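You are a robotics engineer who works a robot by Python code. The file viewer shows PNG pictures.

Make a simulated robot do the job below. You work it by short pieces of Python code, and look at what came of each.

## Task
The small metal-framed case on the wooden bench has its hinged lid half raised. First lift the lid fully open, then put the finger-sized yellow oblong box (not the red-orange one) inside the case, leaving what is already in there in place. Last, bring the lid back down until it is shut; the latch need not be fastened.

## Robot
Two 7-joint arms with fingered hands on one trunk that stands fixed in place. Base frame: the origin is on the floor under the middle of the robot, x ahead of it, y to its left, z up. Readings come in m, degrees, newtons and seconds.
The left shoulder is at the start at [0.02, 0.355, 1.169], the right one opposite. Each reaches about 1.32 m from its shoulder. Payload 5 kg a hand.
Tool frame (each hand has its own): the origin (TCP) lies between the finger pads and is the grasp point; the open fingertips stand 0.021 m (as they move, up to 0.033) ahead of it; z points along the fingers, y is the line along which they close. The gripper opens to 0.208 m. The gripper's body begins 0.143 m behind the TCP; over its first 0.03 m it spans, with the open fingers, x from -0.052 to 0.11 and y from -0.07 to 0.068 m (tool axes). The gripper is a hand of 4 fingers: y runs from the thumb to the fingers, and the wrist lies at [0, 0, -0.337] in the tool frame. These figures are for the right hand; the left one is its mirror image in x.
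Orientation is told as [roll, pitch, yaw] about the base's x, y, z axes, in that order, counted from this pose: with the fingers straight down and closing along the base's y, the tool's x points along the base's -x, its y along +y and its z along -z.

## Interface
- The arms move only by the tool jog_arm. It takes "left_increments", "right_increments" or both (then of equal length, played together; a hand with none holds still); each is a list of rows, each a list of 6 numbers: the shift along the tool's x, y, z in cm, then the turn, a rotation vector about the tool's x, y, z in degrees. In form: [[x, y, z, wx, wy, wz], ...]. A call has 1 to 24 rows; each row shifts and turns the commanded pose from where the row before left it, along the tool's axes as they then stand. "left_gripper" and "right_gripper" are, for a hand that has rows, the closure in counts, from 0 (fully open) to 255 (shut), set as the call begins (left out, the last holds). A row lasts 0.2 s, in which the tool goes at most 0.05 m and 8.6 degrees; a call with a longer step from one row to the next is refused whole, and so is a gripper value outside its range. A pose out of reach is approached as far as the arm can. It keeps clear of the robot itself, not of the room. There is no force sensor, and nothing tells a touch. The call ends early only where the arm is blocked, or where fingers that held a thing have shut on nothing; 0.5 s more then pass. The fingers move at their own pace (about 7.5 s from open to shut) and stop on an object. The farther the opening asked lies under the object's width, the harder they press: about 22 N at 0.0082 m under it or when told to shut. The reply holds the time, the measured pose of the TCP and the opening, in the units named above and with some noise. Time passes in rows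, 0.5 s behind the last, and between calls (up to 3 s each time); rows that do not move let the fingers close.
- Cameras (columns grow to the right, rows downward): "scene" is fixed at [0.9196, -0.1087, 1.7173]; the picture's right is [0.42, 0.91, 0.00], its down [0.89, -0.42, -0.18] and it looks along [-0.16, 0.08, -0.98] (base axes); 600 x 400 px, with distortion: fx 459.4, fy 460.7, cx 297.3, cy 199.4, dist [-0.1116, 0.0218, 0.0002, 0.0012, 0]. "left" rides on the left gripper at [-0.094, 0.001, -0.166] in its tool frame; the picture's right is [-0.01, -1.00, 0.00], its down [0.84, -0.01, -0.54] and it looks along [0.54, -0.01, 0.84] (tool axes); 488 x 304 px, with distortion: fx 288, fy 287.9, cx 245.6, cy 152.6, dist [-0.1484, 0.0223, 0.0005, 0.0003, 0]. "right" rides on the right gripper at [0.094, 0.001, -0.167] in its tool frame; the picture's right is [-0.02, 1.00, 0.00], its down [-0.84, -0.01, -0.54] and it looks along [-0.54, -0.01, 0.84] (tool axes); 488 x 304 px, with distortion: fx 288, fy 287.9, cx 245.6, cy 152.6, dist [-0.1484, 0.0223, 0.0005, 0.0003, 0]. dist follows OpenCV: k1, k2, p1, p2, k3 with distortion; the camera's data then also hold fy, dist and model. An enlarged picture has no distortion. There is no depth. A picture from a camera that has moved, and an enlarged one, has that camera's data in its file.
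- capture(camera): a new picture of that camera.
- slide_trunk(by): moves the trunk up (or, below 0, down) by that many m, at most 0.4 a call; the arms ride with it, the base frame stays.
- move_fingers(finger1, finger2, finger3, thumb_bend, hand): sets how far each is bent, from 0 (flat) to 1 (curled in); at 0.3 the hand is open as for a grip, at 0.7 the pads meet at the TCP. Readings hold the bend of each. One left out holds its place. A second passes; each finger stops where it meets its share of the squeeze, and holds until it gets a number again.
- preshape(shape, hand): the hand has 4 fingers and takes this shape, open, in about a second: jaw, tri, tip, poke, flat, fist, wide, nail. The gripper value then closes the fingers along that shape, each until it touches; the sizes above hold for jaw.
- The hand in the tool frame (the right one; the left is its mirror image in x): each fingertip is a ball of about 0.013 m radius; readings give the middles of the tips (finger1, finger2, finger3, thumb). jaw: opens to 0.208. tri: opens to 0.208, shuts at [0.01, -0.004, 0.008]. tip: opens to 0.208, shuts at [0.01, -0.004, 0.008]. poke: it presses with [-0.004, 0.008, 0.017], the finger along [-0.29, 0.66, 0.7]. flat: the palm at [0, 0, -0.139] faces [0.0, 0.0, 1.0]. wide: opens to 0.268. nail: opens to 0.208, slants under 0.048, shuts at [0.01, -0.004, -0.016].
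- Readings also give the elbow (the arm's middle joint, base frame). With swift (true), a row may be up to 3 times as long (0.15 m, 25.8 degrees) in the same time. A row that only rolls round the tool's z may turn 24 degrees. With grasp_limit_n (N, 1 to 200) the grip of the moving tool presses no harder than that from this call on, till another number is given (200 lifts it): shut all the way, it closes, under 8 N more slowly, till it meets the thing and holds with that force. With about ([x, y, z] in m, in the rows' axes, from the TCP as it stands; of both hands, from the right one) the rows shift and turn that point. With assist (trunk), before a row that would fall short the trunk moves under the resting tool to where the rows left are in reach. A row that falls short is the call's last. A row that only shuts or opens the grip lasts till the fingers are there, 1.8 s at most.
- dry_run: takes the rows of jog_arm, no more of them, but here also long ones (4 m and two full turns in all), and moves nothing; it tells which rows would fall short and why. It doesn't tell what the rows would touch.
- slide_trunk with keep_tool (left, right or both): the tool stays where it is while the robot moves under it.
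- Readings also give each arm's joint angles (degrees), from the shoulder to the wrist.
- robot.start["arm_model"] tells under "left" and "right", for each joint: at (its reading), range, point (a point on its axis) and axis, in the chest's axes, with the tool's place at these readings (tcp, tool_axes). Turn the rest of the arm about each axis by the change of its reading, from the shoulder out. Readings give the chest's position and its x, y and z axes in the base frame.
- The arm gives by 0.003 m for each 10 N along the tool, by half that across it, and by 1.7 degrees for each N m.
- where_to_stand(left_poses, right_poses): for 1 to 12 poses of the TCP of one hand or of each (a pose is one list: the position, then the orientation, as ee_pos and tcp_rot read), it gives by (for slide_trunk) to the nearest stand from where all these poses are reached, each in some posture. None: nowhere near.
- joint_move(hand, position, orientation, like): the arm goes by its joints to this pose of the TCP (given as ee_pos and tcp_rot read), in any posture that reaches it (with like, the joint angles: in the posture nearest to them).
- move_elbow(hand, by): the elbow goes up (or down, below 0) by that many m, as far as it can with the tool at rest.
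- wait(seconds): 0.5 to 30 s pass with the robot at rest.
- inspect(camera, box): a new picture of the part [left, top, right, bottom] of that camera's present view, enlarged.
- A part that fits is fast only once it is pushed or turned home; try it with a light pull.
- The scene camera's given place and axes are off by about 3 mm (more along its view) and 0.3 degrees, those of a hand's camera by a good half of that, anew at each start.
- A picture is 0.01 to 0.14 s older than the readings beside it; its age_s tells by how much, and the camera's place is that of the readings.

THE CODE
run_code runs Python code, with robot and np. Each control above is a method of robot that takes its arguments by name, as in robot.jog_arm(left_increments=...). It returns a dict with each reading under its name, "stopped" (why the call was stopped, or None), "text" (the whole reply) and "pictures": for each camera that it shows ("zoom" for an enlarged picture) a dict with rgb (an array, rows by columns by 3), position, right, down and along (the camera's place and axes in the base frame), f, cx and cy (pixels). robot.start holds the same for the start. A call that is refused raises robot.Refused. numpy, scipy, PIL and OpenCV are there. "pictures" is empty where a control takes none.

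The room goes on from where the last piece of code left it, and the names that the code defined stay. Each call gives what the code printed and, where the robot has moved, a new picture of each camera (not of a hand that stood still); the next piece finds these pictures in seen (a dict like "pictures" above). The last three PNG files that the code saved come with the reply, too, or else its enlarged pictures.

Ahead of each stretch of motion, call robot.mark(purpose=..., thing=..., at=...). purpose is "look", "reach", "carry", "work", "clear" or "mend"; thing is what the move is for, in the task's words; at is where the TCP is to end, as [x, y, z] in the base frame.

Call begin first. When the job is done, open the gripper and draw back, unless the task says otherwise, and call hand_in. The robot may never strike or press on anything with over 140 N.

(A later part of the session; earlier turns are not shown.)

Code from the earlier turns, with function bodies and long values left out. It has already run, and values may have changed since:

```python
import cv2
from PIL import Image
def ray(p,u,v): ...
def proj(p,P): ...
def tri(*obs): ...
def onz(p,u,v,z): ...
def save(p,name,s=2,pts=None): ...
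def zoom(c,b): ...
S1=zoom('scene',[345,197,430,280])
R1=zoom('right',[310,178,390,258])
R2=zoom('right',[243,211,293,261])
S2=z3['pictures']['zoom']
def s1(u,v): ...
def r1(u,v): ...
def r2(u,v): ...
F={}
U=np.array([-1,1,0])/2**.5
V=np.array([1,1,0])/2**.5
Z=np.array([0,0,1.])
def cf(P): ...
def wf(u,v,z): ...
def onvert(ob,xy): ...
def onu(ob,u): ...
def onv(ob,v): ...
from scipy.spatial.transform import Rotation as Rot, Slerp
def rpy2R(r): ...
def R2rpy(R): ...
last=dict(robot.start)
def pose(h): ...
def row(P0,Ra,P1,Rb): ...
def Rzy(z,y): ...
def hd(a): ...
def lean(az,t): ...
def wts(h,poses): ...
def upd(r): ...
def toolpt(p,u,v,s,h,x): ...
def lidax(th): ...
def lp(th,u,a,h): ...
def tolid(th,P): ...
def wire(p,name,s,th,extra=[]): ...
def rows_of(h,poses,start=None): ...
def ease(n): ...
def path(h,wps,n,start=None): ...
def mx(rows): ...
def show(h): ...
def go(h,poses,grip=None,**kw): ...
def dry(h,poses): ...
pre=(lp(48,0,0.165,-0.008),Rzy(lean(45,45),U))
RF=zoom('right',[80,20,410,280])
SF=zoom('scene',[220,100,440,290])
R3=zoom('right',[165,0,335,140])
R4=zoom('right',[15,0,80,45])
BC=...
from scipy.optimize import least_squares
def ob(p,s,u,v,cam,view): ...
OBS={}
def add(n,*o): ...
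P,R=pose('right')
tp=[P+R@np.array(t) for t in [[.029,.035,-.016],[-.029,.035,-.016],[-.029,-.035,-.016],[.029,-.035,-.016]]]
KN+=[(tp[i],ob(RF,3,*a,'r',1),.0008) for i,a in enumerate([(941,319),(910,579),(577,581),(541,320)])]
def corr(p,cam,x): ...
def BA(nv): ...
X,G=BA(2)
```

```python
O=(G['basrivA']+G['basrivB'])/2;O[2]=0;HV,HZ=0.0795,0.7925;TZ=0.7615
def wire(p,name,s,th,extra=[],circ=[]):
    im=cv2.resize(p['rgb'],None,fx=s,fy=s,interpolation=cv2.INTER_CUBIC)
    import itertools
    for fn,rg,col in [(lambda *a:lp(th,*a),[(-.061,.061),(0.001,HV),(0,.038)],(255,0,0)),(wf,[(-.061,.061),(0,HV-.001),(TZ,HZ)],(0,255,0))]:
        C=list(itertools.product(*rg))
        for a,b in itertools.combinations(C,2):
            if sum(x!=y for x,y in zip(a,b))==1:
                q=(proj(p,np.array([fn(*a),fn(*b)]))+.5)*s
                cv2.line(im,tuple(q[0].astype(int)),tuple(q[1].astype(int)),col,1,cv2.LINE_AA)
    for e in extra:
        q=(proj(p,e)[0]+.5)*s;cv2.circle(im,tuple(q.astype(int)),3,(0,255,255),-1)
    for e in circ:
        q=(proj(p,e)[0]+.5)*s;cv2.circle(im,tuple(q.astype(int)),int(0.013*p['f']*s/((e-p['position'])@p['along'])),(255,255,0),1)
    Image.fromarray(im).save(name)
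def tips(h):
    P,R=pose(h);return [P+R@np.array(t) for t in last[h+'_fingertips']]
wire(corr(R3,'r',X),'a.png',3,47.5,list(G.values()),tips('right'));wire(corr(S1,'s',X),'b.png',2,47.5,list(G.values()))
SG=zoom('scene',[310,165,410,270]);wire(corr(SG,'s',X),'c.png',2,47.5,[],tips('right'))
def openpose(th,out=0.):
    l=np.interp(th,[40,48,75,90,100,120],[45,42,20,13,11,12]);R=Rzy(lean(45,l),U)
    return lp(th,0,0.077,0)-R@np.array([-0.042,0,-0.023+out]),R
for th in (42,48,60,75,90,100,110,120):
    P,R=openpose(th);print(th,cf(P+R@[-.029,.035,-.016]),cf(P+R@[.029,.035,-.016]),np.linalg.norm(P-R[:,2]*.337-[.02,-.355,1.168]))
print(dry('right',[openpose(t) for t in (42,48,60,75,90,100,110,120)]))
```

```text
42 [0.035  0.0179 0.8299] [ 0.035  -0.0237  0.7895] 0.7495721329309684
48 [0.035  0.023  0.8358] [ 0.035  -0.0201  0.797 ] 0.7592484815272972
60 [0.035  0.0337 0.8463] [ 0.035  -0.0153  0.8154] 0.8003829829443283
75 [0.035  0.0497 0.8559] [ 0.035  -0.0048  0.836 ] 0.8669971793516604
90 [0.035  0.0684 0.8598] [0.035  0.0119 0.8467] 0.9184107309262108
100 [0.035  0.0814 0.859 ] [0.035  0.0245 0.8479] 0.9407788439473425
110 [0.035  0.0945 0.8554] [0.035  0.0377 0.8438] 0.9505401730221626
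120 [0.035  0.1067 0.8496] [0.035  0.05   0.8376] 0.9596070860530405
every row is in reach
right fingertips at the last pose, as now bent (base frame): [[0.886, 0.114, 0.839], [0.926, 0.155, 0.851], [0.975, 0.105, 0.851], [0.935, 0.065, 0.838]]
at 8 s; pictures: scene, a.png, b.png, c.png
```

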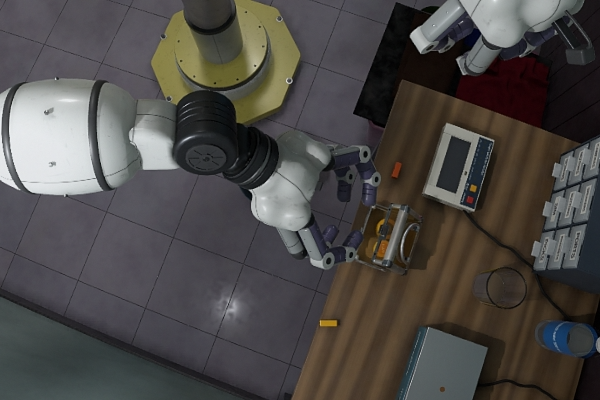

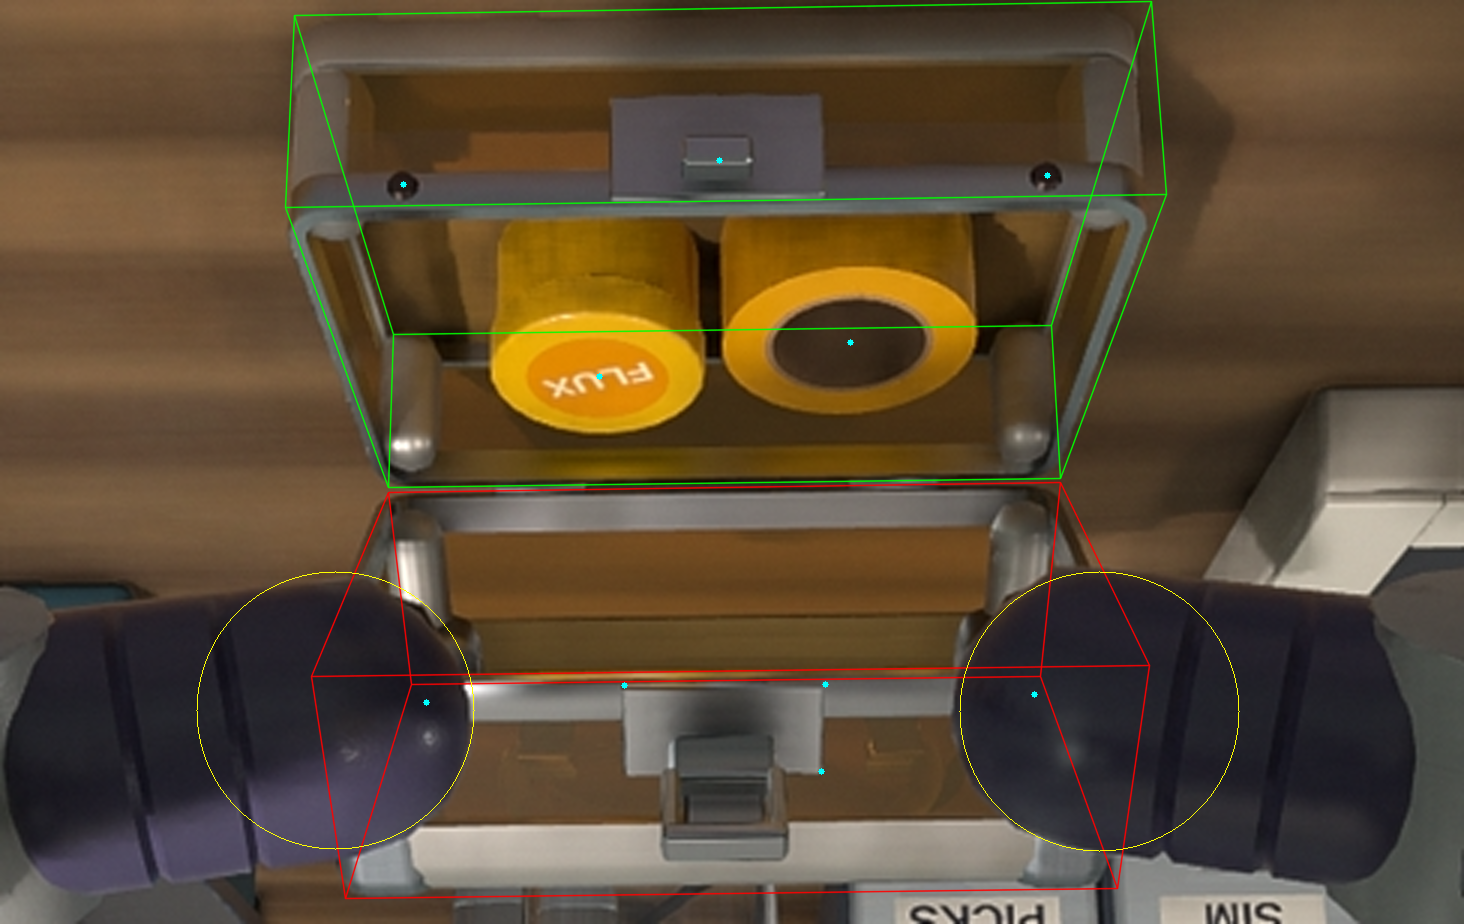

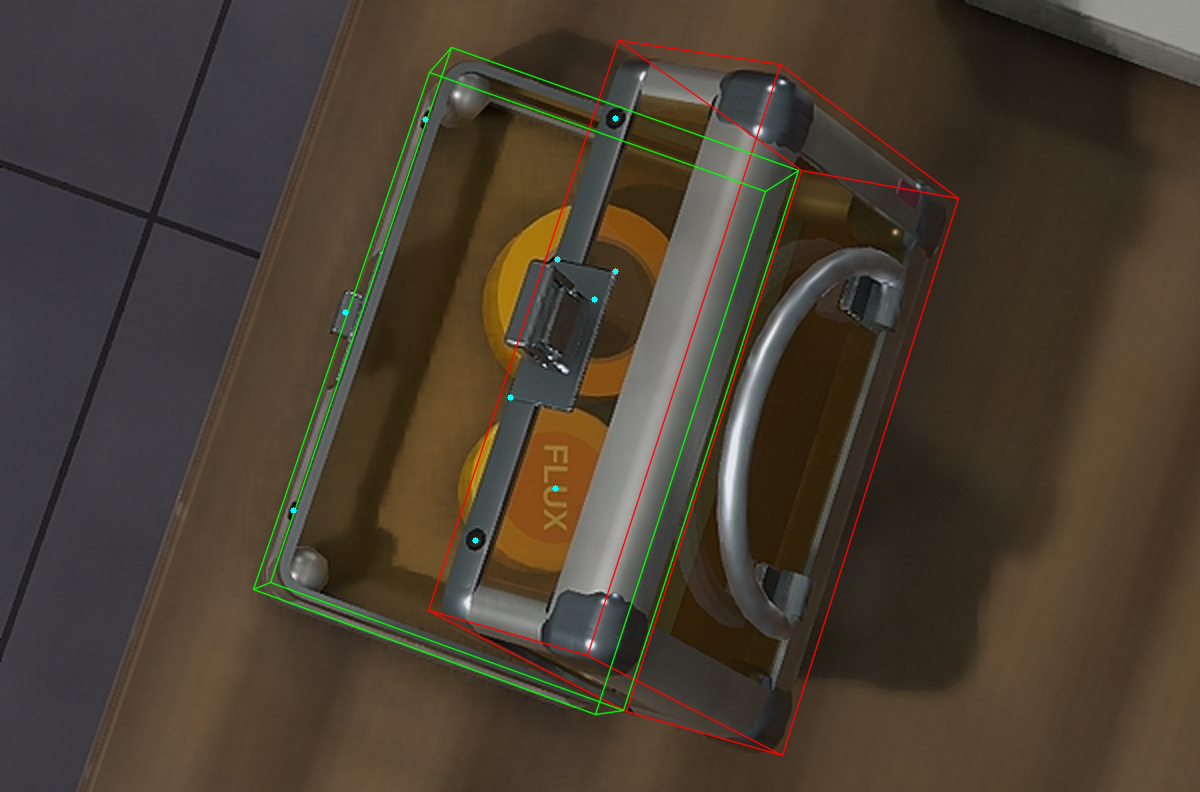

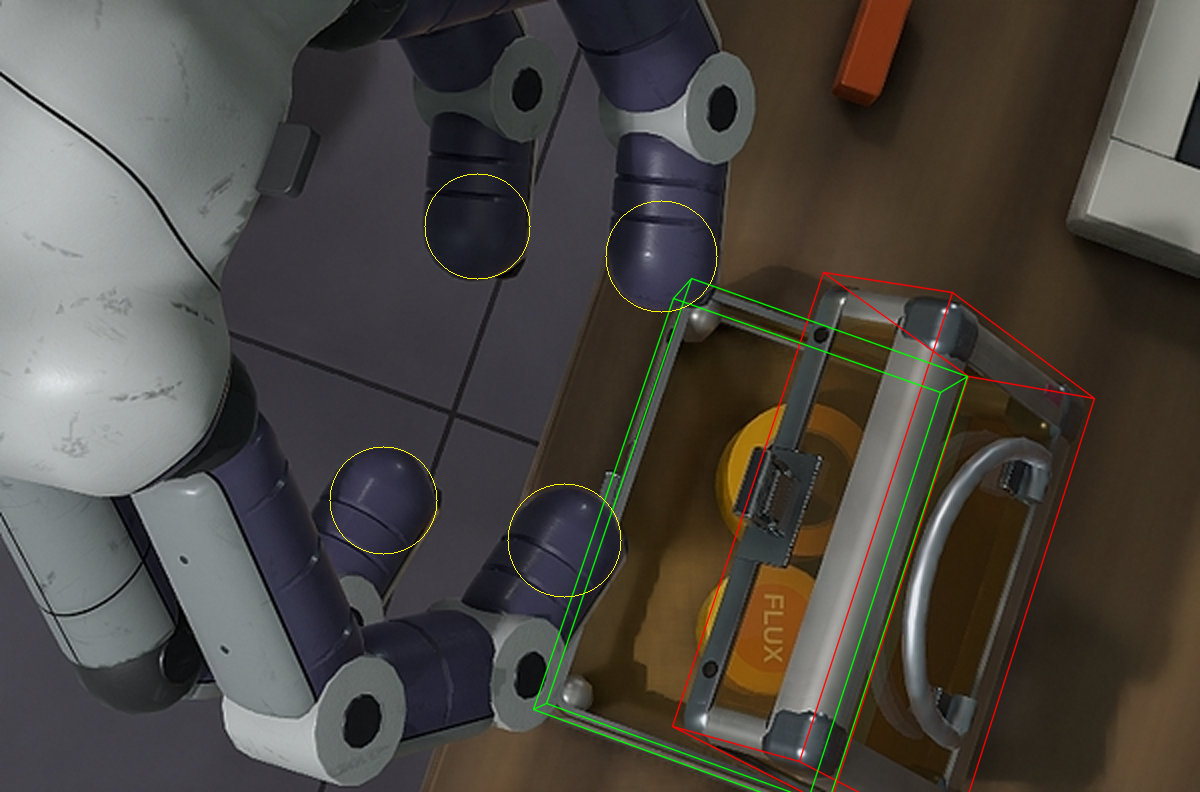

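```python
def openpose(th,out=0.):
    l=np.interp(th,[40,48,75,90,100,120],[34,33,19,13,11,12]);R=Rzy(lean(45,l),U)
    return lp(th,0,0.0775,0)-R@np.array([-0.042,0,-0.023+out]),R
w1=(openpose(41)[0]+lidax(44)[0]*0.035,Rzy(lean(45,37),U))
app=path('right',[w1,openpose(42)],10)
for P,R in app: print(tolid(47.5,P+R@[-.029,.035,-.016]),cf(P+R@[.029,.035,-.016]))
robot.mark(purpose='reach',thing='lid of the case',at=[float(x) for x in app[-1][0]])
go('right',app)
robot.mark(purpose='work',thing='lid of the case',at=[float(x) for x in openpose(80)[0]])
go('right',[openpose(42+38*s) for s in ease(12)])
SG=zoom('scene',[340,190,440,285]);wire(corr(SG,'s',X),'a.png',2,80,[G['basrivA'],G['basrivB']],tips('right'))
R5=zoom('right',[130,0,370,190]);wire(corr(R5,'r',X),'b.png',3,80,[G[n] for n in('basrivA','basrivB','flux','tape')],tips('right'))
```

```text
[0.0325 0.1659 0.0162] [ 0.0324 -0.0621  0.8853]
[0.0326 0.1573 0.0093] [ 0.0325 -0.0621  0.875 ]
[0.0328 0.1468 0.001 ] [ 0.0328 -0.062   0.8625]
[ 0.0332  0.1353 -0.0076] [ 0.0332 -0.0615  0.8494]
[ 0.0338  0.1238 -0.0157] [ 0.0338 -0.0607  0.8366]
[ 0.0346  0.113  -0.0228] [ 0.0346 -0.0596  0.825 ]
[ 0.0353  0.1024 -0.0274] [ 0.0353 -0.0567  0.8152]
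[ 0.0353  0.0898 -0.0263] [ 0.0353 -0.048   0.8075]
[ 0.0351  0.079  -0.0234] [ 0.0351 -0.039   0.8022]
[ 0.035   0.0722 -0.0213] [ 0.035  -0.0332  0.7991]
t 10.3 stopped None {'ee_pos': [0.8743, 0.0551, 0.802], 'tcp_rot': [0.4, -33.9, 44.7], 'width': 0.0437, 'shape': 'nail', 'bend': [0.66, 0.66, 0.66, 0.52], 'fingertips': [[0.0287, 0.0357, -0.0164], [-0.0291, 0.0348, -0.0163], [-0.0289, -0.0352, -0.0161], [0.0293, -0.0351, -0.0149]], 'joint angles': [92.7, 18.2, -103.9, 84.0, -101.2, 46.0, 117.8], 'elbow': [0.5129, -0.4794, 1.18], "joints allow a turn about the tool's z of": [60.0, -290.0]} chest [0.0003, 0.0008, 1.1698]
tips in case frame [array([ 0.0376, -0.0333,  0.7998]), array([0.0365, 0.0148, 0.832 ]), array([-0.0335,  0.0146,  0.8313]), array([-0.0331, -0.033 ,  0.7978])]
err mm [-1.4005  1.2672  0.1001]
t 13.0 stopped None {'ee_pos': [0.8999, 0.0754, 0.8361], 'tcp_rot': [0.2, -16.9, 45.3], 'width': 0.0437, 'shape': 'nail', 'bend': [0.66, 0.66, 0.66, 0.52], 'fingertips': [[0.0287, 0.0357, -0.0164], [-0.0291, 0.0348, -0.0163], [-0.0289, -0.0352, -0.0161], [0.0293, -0.0351, -0.0149]], 'joint angles': [94.8, 3.9, -100.5, 59.4, -83.5, 67.1, 99.9], 'elbow': [0.529, -0.354, 1.2054], "joints allow a turn about the tool's z of": [70.0, -270.0]} chest [0.0004, 0.0009, 1.1697]
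tips in case frame [array([ 0.0336, -0.0003,  0.8436]), array([0.033 , 0.055 , 0.8603]), array([-0.037 ,  0.0553,  0.8598]), array([-0.0372, -0.    ,  0.8417])]
err mm [ 0.9786 -1.6537  1.552 ]
at 13 s; pictures: scene, right, a.png, b.png
```

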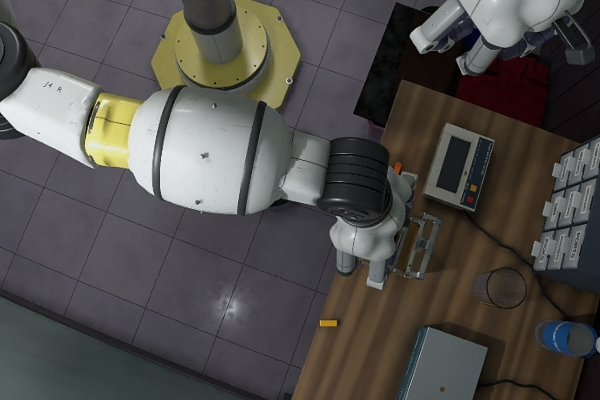

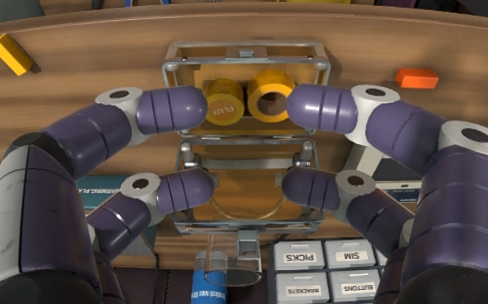

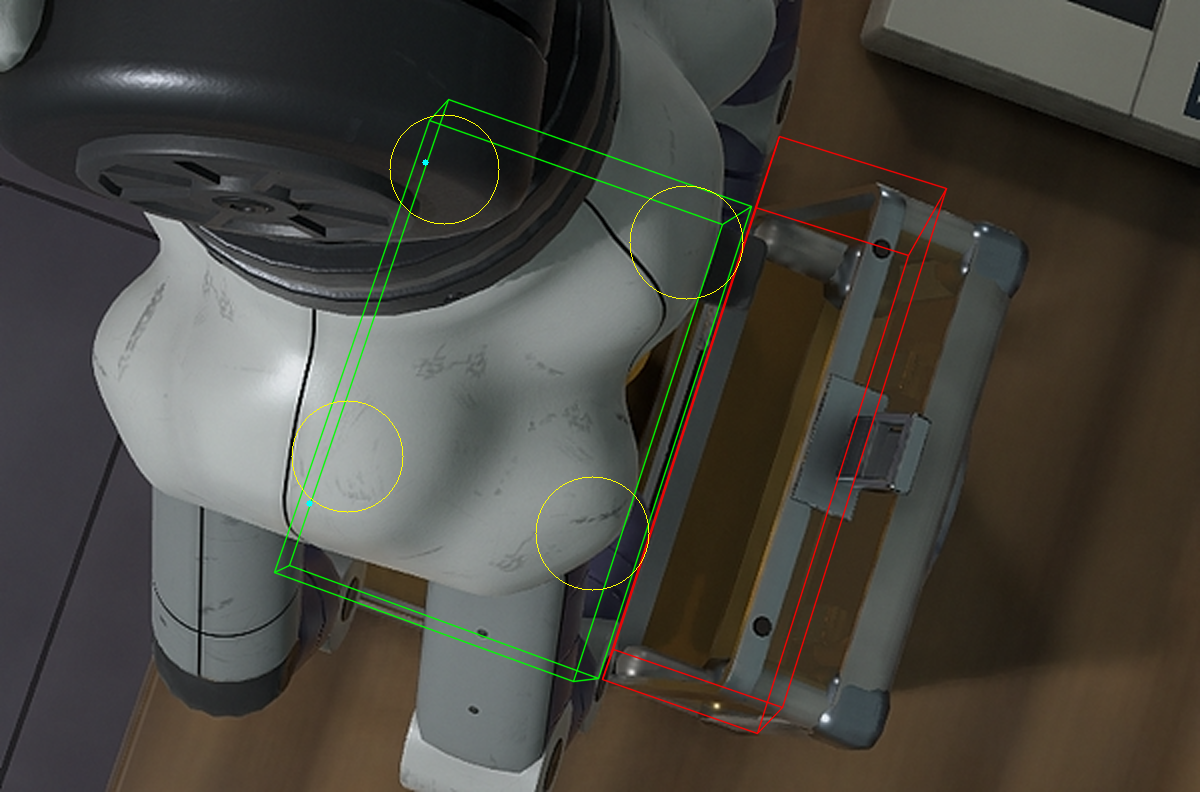

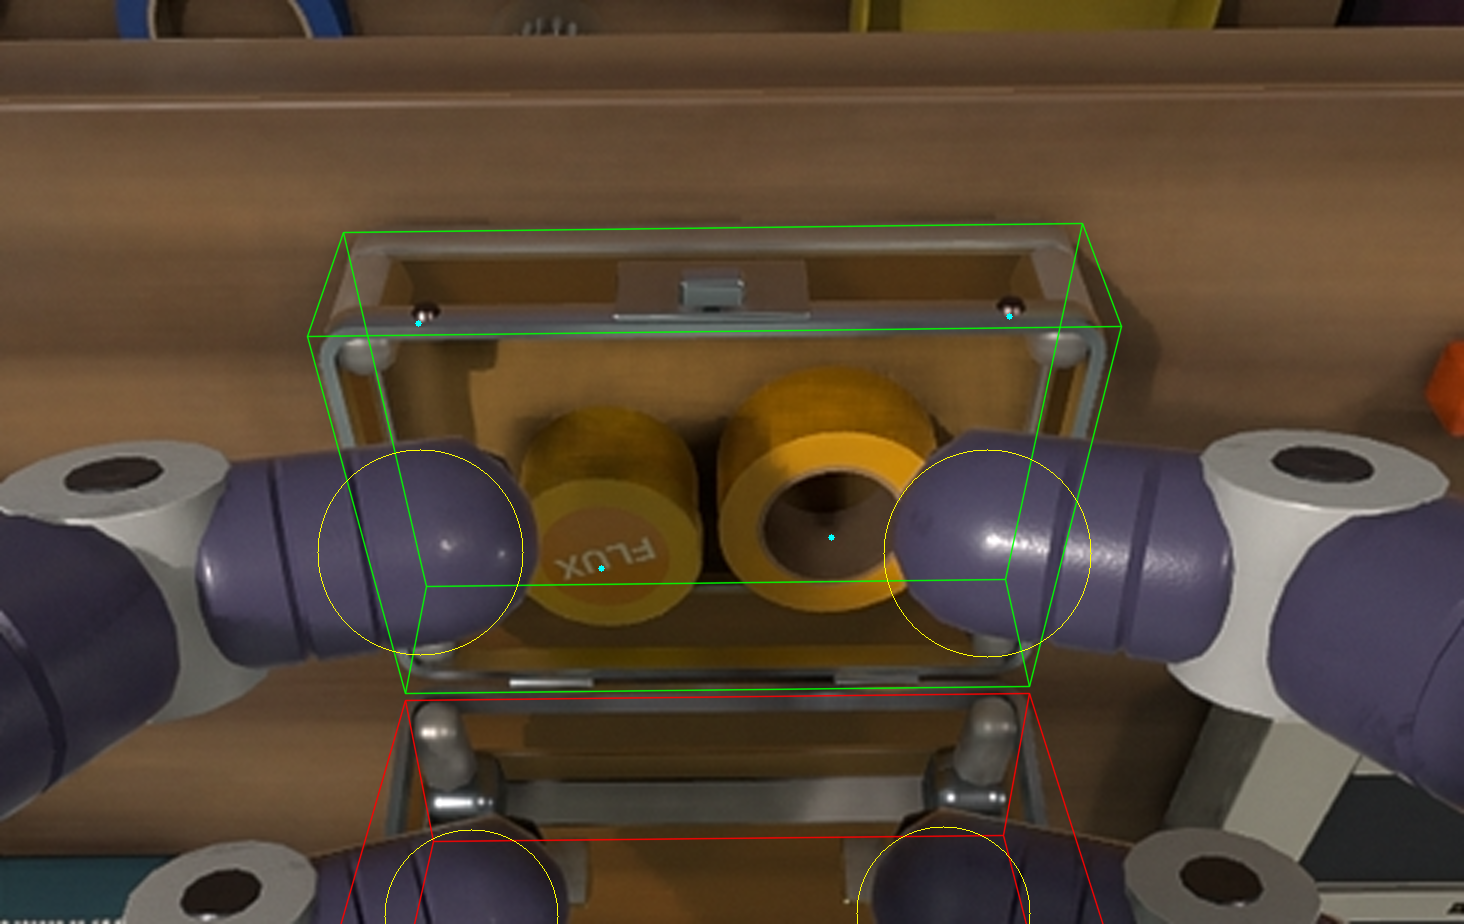

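```python
def lidangle(p,s,uv):
    f=lambda x:np.concatenate([(proj(p,lp(x[0],u+x[1],0.0785,0.0045))[0]+.5)*s-.5-np.array(q) for u,q in zip((.0448,-.0448),uv)])
    r=least_squares(f,[90,0],x_scale=[1,.001]);return r.x,r.fun
print(lidangle(corr(SG,'s',X),2,[(882,248),(762,626)]),lidangle(corr(S1,'s',X),2,[(615,118),(475,540)]))
R6=zoom('right',[0,25,60,85]);save(corr(R6,'r',X),'a.png',2,[G[n] for n in G if 'box' in n])
R7=zoom('right',[150,120,350,290]);wire(corr(R7,'r',X),'b.png',3,100)
SG2=zoom('scene',[340,190,440,285]);wire(corr(SG2,'s',X),'c.png',2,100)
```

```text
(array([98.34,  0.  ]), array([-0.1053,  0.1522,  0.0998, -0.1474])) (array([47.5539,  0.    ]), array([-0.0531,  0.7132,  0.1001, -0.6725]))
at 13 s; pictures: a.png, b.png, c.png
```

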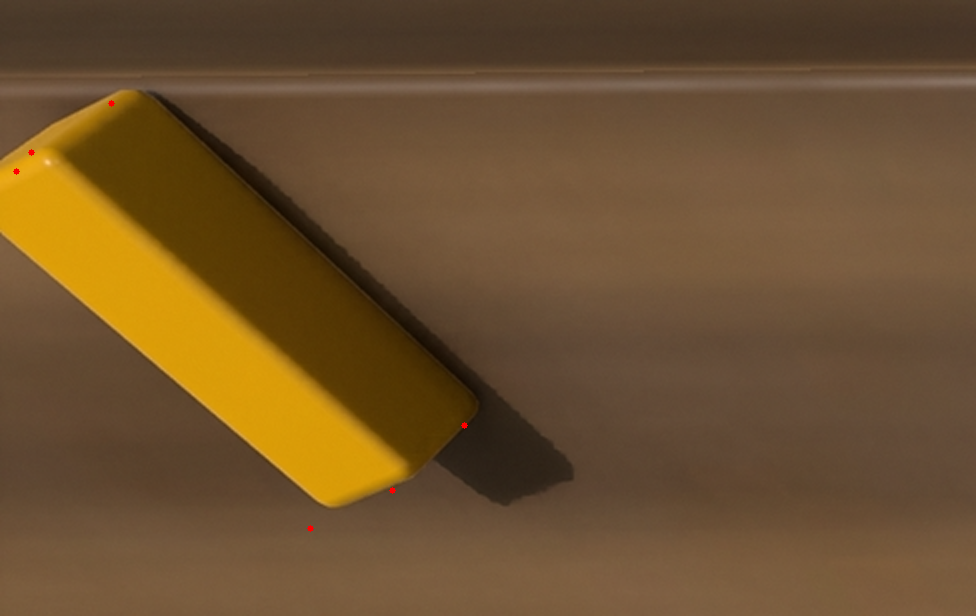

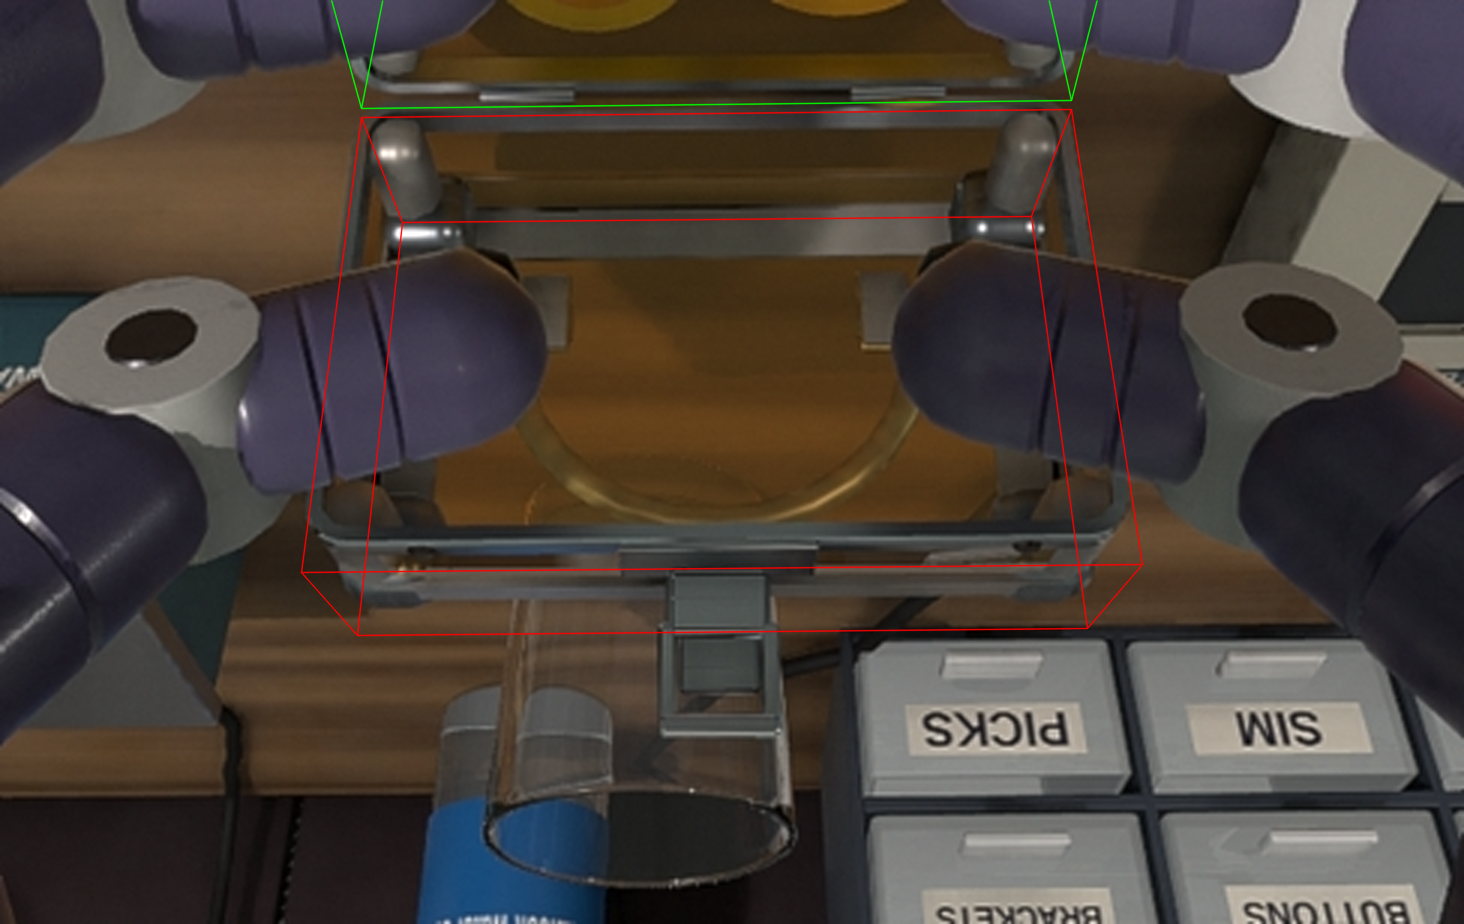

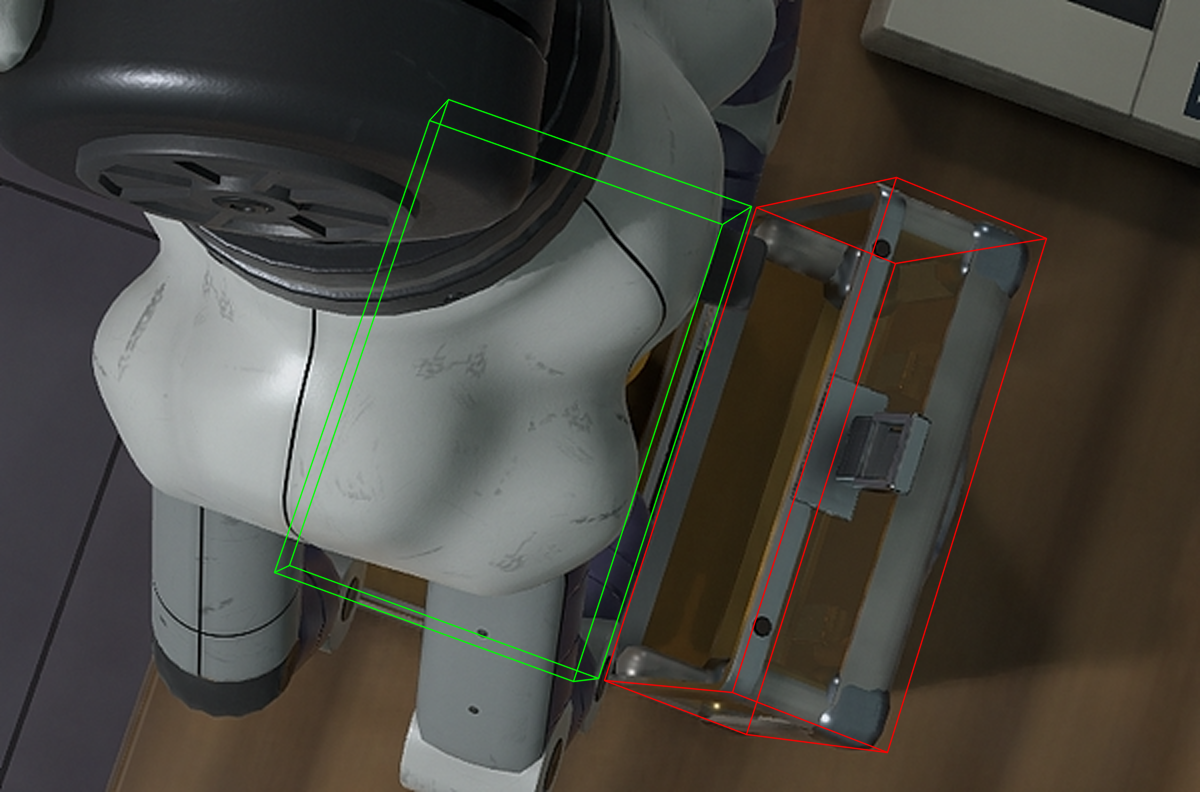

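```python
for n,a in [('basrivA',(1011,307)),('basrivB',(426,313)),('flux',(606,556)),('tape',(833,525))]: add(n,ob(R5,3,*a,'r',2))
for n,a in [('box0',(48,158)),('box1',(411,477)),('box2',(330,509)),('boxb0',(135,88)),('boxb1',(482,405))]: add(n,ob(R6,2,*a,'r',2))
add('orivA',ob(SG,2,882,248,'s',0),ob(R7,3,1028,547,'r',2));add('orivB',ob(SG,2,762,626,'s',0),ob(R7,3,422,553,'r',2))
add('oplA',ob(SG,2,887,398,'s',0),ob(R7,3,814,573,'r',2));add('oplB',ob(SG,2,849,520,'s',0),ob(R7,3,622,575,'r',2))
add('olaA',ob(SG,2,916,414,'s',0),ob(R7,3,781,733,'r',2));add('olaB',ob(SG,2,894,491,'s',0),ob(R7,3,662,735,'r',2))
add('bplA',ob(R3,3,824,195,'r',1),ob(R5,3,808,316,'r',2));add('bplB',ob(R3,3,613,199,'r',1),ob(R5,3,615,318,'r',2))
add('hinA',ob(R3,3,850,485,'r',1),ob(R5,3,835,679,'r',2));add('hinB',ob(R3,3,585,488,'r',1),ob(R5,3,594,682,'r',2))
X,G=BA(3)
for n in G: print(n,G[n],cf(G[n]))
print(X[12:30].reshape(3,6))
```

```text
cost 17.004762252788648 cams [-0.0003 -0.001   0.0013  0.002  -0.0041  0.0009  0.0003  0.0002 -0.0013
 -0.0013 -0.0003  0.003 ]
lidrivA [0.8649 0.1065 0.8535] [0.0448 0.0294 0.8535]
lidrivB [0.9285 0.043  0.8532] [-0.045   0.0295  0.8532]
basrivA [0.8438 0.0853 0.789 ] [ 0.0448 -0.0005  0.789 ]
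basrivB [0.9072 0.0222 0.7885] [-0.0447 -0.0004  0.7885]
flux [0.9265 0.0752 0.7867] [-0.0208  0.0508  0.7867]
plateA [0.8928 0.0904 0.8619] [0.0137 0.0377 0.8619]
plateA0 [0.8855 0.0834 0.8522] [0.014  0.0275 0.8522]
plateB0 [0.9062 0.0624 0.8519] [-0.0155  0.0274  0.8519]
catch [0.8739 0.0511 0.7879] [-0.0007 -0.0034  0.7879]
tape [0.8938 0.1016 0.784 ] [0.021  0.0463 0.784 ]
box0 [ 1.0017 -0.1009  0.7742] [-0.1985 -0.0206  0.7742]
box1 [ 1.0158 -0.0712  0.774 ] [-0.1875  0.0104  0.774 ]
box2 [ 1.026  -0.0759  0.7739] [-0.198   0.0143  0.7739]
box3 [ 1.0121 -0.1058  0.7738] [-0.2093 -0.0167  0.7738]
boxb0 [ 1.0011 -0.1009  0.7621] [-0.1981 -0.021   0.7621]
boxb1 [ 1.0158 -0.0711  0.7616] [-0.1874  0.0105  0.7616]
boxb2 [ 1.0119 -0.1059  0.7614] [-0.2093 -0.0169  0.7614]
orivA [0.9114 0.153  0.8688] [0.0449 0.0951 0.8688]
orivB [0.9748 0.0895 0.8688] [-0.0448  0.0951  0.8688]
oplA [0.9417 0.1389 0.8671] [0.0135 0.1066 0.8671]
oplB [0.9624 0.1182 0.8672] [-0.0158  0.1066  0.8672]
olaA [0.9468 0.1359 0.8911] [0.0077 0.1081 0.8911]
olaB [0.9595 0.1239 0.891 ] [-0.0097  0.1086  0.891 ]
bplA [0.8655 0.0632 0.7914] [ 0.0139 -0.0008  0.7914]
bplB [0.886  0.0424 0.7917] [-0.0153 -0.0011  0.7917]
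hinA [0.9141 0.1244 0.7932] [0.0227 0.0768 0.7932]
hinB [0.9482 0.0912 0.7926] [-0.0248  0.0774  0.7926]
[[-0.     -0.      0.     -0.0001 -0.0002  0.0001]
 [-0.      0.0002 -0.0007 -0.      0.001   0.0005]
 [ 0.0001 -0.0001  0.0009  0.     -0.0006 -0.0003]]
at 13 s; pictures: none, as the robot has not moved
```

```python
N1=zoom('left',[205,180,290,245]);save(N1,'a.png',2)
N2=zoom('left',[190,90,275,160]);save(N2,'b.png',2)
N3=zoom('right',[160,150,240,215]);save(N3,'c.png',2)
```

```text
at 13 s; pictures: a.png, b.png, c.png
```

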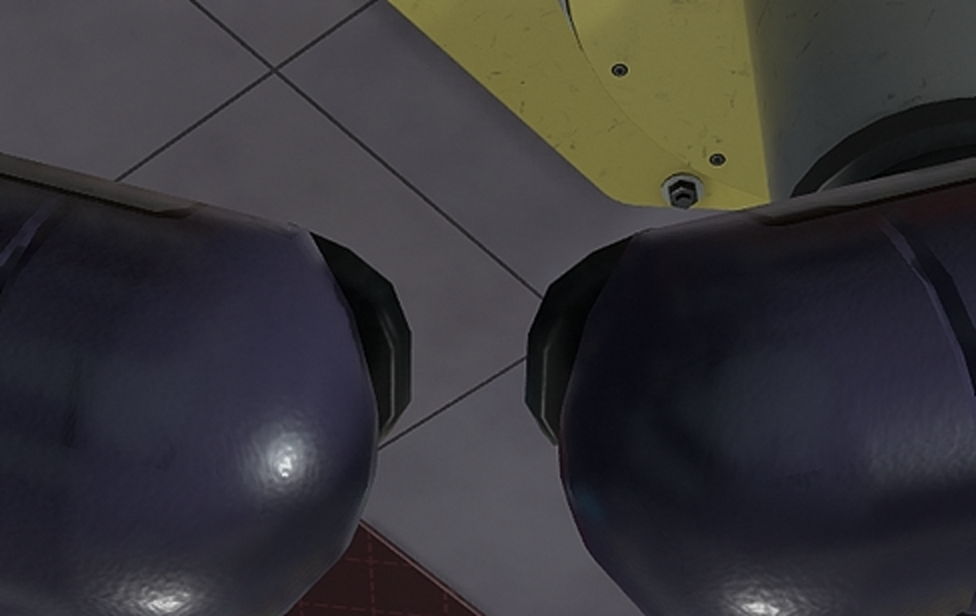

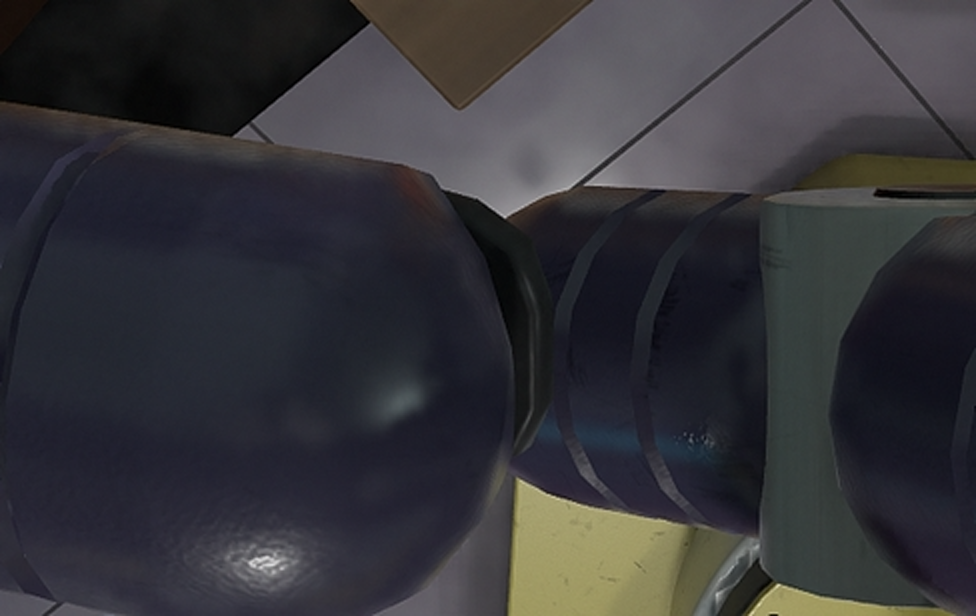

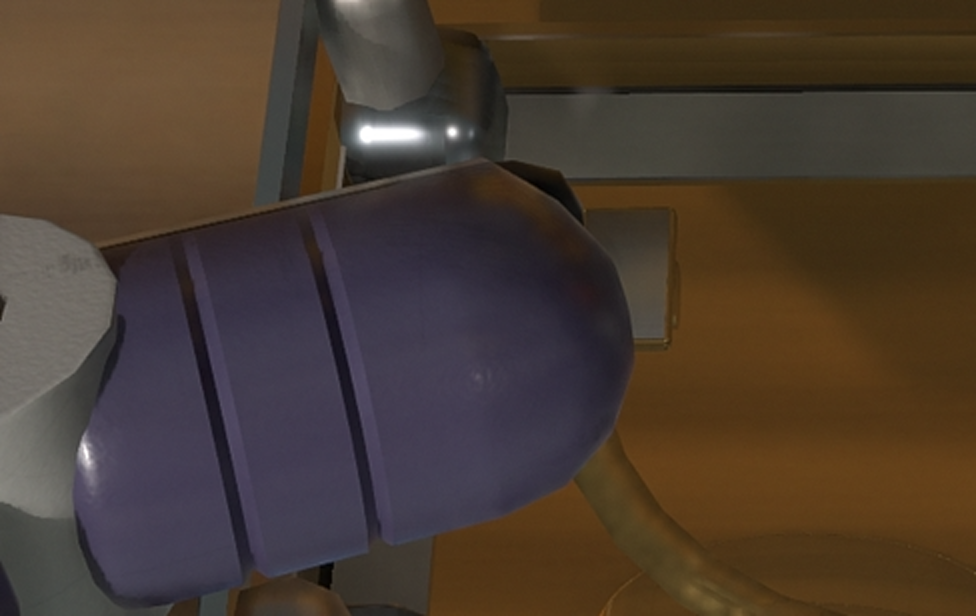

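```python
O=(G['basrivA']+G['basrivB'])/2;O[2]=0;HV,HZ=0.0775,0.7925;TZ=0.761;TH=100
def handpts(P,R,w):
    out=[]
    for sx,sy in [(1,1),(-1,1),(-1,-1),(1,-1)]:
        t=np.array([sx*.029,sy*(w/2+.013),-.016]);d=t+[0,sy*.028,-.023];p=np.array([sx*.029,sy*(.07+w/2),-.08]);b=np.array([sx*.029,sy*.052,-.15])
        q=[(a+(c-a)*s,r0+(r1_-r0)*s) for a,c,r0,r1_ in [(t,d,.013,.0145),(d,p,.016,.018),(p,b,.02,.02)] for s in np.linspace(0,1,6)]
        q+=[(t+[e,-sy*.005,.0145],0.) for e in(-.009,.009)]
        out.append((np.array([P+R@a for a,_ in q]),np.array([r for _,r in q])))
    return out
def sdbox(Q,lo,hi):
    d=np.maximum(np.array(lo)-Q,Q-np.array(hi));return np.linalg.norm(np.maximum(d,0),axis=1)+np.minimum(d.max(1),0)
def sdcyl(Q,u,v,r,top):
    d=np.stack([np.hypot(Q[:,0]-u,Q[:,1]-v)-r,Q[:,2]-top],1);return np.linalg.norm(np.maximum(d,0),axis=1)+np.minimum(d.max(1),0)
def world(W,th):
    Q=np.stack([(W-O)@U,(W-O)@V,W[:,2]],1);L=tolid(th,W)
    return dict(front=sdbox(Q,[-.061,0,TZ],[.061,.0035,HZ]),back=sdbox(Q,[-.061,.074,TZ],[.061,.078,HZ+.001]),sideB=sdbox(Q,[-.061,0,TZ],[-.057,.078,HZ]),sideA=sdbox(Q,[.057,0,TZ],[.061,.078,HZ]),
      flux=sdcyl(Q,-.0208,.0512,.0172,.7867),tape=sdcyl(Q,.021,.0467,.0205,.784),lidback=sdbox(L,[-.061,0,0],[.061,.004,.038]),lidfront=sdbox(L,[-.061,.074,0],[.061,.078,.038]),
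      lidside=np.minimum(sdbox(L,[-.061,0,0],[-.057,.078,.038]),sdbox(L,[.057,0,0],[.061,.078,.038])),lidtop=sdbox(L,[-.061,0,.033],[.061,.078,.037]),latch=sdbox(L,[-.01,.078,.004],[.01,.105,.018]),table=sdbox(Q,[-1,-.023,.7],[.3,1,TZ]))
def clear(P,R,w,th=100,n=3):
    res=[]
    for nm,(W,r) in zip(['f1','f2','f3','th'],handpts(P,R,w)):
        for k,d in world(W,th).items(): res.append((round(float((d-r).min())*1000,1),nm,k))
    return sorted(res)[:n]
def Rgrip(yh,l,roll):
    R=Rzy(lean(yh-90,l),hd(yh));return Rot.from_rotvec(hd(yh-90)*np.radians(roll)).as_matrix()@R
PIN=np.array([.029,0,-.016])
BX=np.mean([G['box%d'%i] for i in range(4)],0);print(BX)
Rg=Rgrip(64.8,21,3);print(Rg)
def gpose(z,B=None):
    B=BX if B is None else B
    return np.array([B[0],B[1],z])-Rg@PIN,Rg
P0,Rc=pose('right')
hov=gpose(0.812)
mid=(P0-0.075*U-0.022*V+0.012*Z,Slerp([0,1],Rot.from_matrix([Rc,Rg]))(0.33).as_matrix())
pp=path('right',[mid,hov],16);print(mx(rows_of('right',pp)))
for P,R in pp: print(clear(P,R,.044,n=2),round(np.linalg.norm(P-R[:,2]*.337-[.02,-.355,1.169]),3))
print(clear(*gpose(.776),.044),np.linalg.norm(gpose(.776)[0]-Rg[:,2]*.337-[.02,-.355,1.169]))
print(dry('right',pp+[gpose(.79),gpose(.774)]))
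```

```text
[ 1.0139 -0.0885  0.774 ]
[[-0.8367  0.4252  0.3451]
 [ 0.4145  0.9036 -0.1084]
 [-0.3579  0.0523 -0.9323]]
(np.float64(1.9), np.float64(5.84))
[(23.4, 'f2', 'lidfront'), (25.5, 'f3', 'lidfront')] 0.886
[(25.1, 'f2', 'lidfront'), (28.6, 'f3', 'lidside')] 0.883
[(27.3, 'f2', 'lidfront'), (31.9, 'f2', 'latch')] 0.881
[(29.7, 'f2', 'lidfront'), (34.3, 'f2', 'latch')] 0.879
[(31.9, 'f2', 'lidfront'), (34.8, 'f2', 'lidside')] 0.878
[(32.8, 'f2', 'lidfront'), (33.3, 'f2', 'lidside')] 0.879
[(31.6, 'f2', 'lidfront'), (32.2, 'f2', 'lidside')] 0.882
[(30.5, 'f2', 'lidfront'), (30.5, 'f2', 'lidside')] 0.886
[(37.2, 'f2', 'lidfront'), (37.2, 'f2', 'lidside')] 0.892
[(46.9, 'f2', 'lidfront'), (46.9, 'f2', 'lidside')] 0.9
[(41.2, 'f1', 'lidfront'), (41.2, 'f1', 'lidside')] 0.91
[(38.3, 'f1', 'lidfront'), (38.3, 'f1', 'lidside')] 0.92
[(42.8, 'f1', 'lidfront'), (42.8, 'f1', 'lidside')] 0.93
[(43.3, 'th', 'table'), (44.2, 'f1', 'table')] 0.94
[(37.8, 'th', 'table'), (39.4, 'f1', 'table')] 0.948
[(33.7, 'th', 'table'), (35.8, 'f1', 'table')] 0.954
[(-0.2, 'f1', 'table'), (4.2, 'th', 'table'), (17.4, 'f3', 'table')] 0.9560345713722849
every row is in reach
right fingertips at the last pose, as now bent (base frame): [[1.028, -0.057, 0.777], [1.076, -0.081, 0.798], [1.046, -0.144, 0.794], [0.998, -0.12, 0.772]]
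at 13 s; pictures: scene
```

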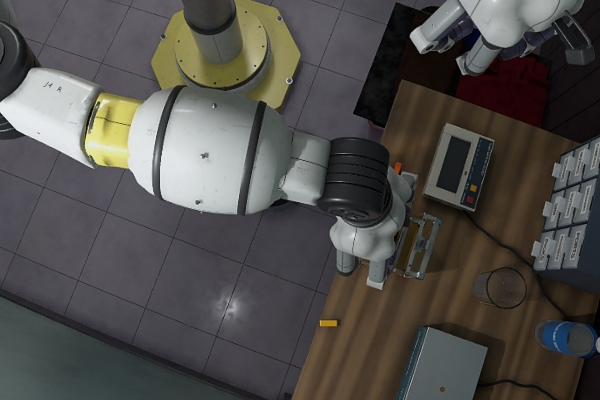

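```python
hov=gpose(0.802)
robot.mark(purpose='reach',thing='yellow oblong box',at=[float(x) for x in gpose(.776)[0]])
go('right',path('right',[mid,hov],16))
BP=[G[n] for n in G if 'box' in n]
def over(p,cam,name,s,pts):
    wire(corr(p,cam,X),name,s,TH,pts,tips('right'))
R8=zoom('right',[170,60,330,180]);over(R8,'r','a.png',3,BP)
S8=zoom('scene',[285,285,375,365]);over(S8,'s','b.png',2,BP)
```

```text
t 16.7 stopped None {'ee_pos': [1.0418, -0.1029, 0.7983], 'tcp_rot': [3.1, -20.9, -26.5], 'width': 0.0437, 'shape': 'nail', 'bend': [0.66, 0.66, 0.66, 0.52], 'fingertips': [[0.0287, 0.0357, -0.0164], [-0.0291, 0.0348, -0.0163], [-0.0289, -0.0352, -0.0161], [0.0293, -0.0351, -0.0149]], 'joint angles': [92.7, -1.0, -109.6, 37.1, -90.8, 68.7, 157.2], 'elbow': [0.529, -0.3088, 1.1817], "joints allow a turn about the tool's z of": [10.0, -330.0]} chest [0.0003, 0.001, 1.1695]
tips in case frame [array([-0.1857,  0.0292,  0.8052]), array([-0.2372,  0.0455,  0.8256]), array([-0.2606, -0.0204,  0.8219]), array([-0.2094, -0.0373,  0.8   ])]
err mm [-1.8792 -0.6754  0.8384]
at 17 s; pictures: scene, right, a.png, b.png
```

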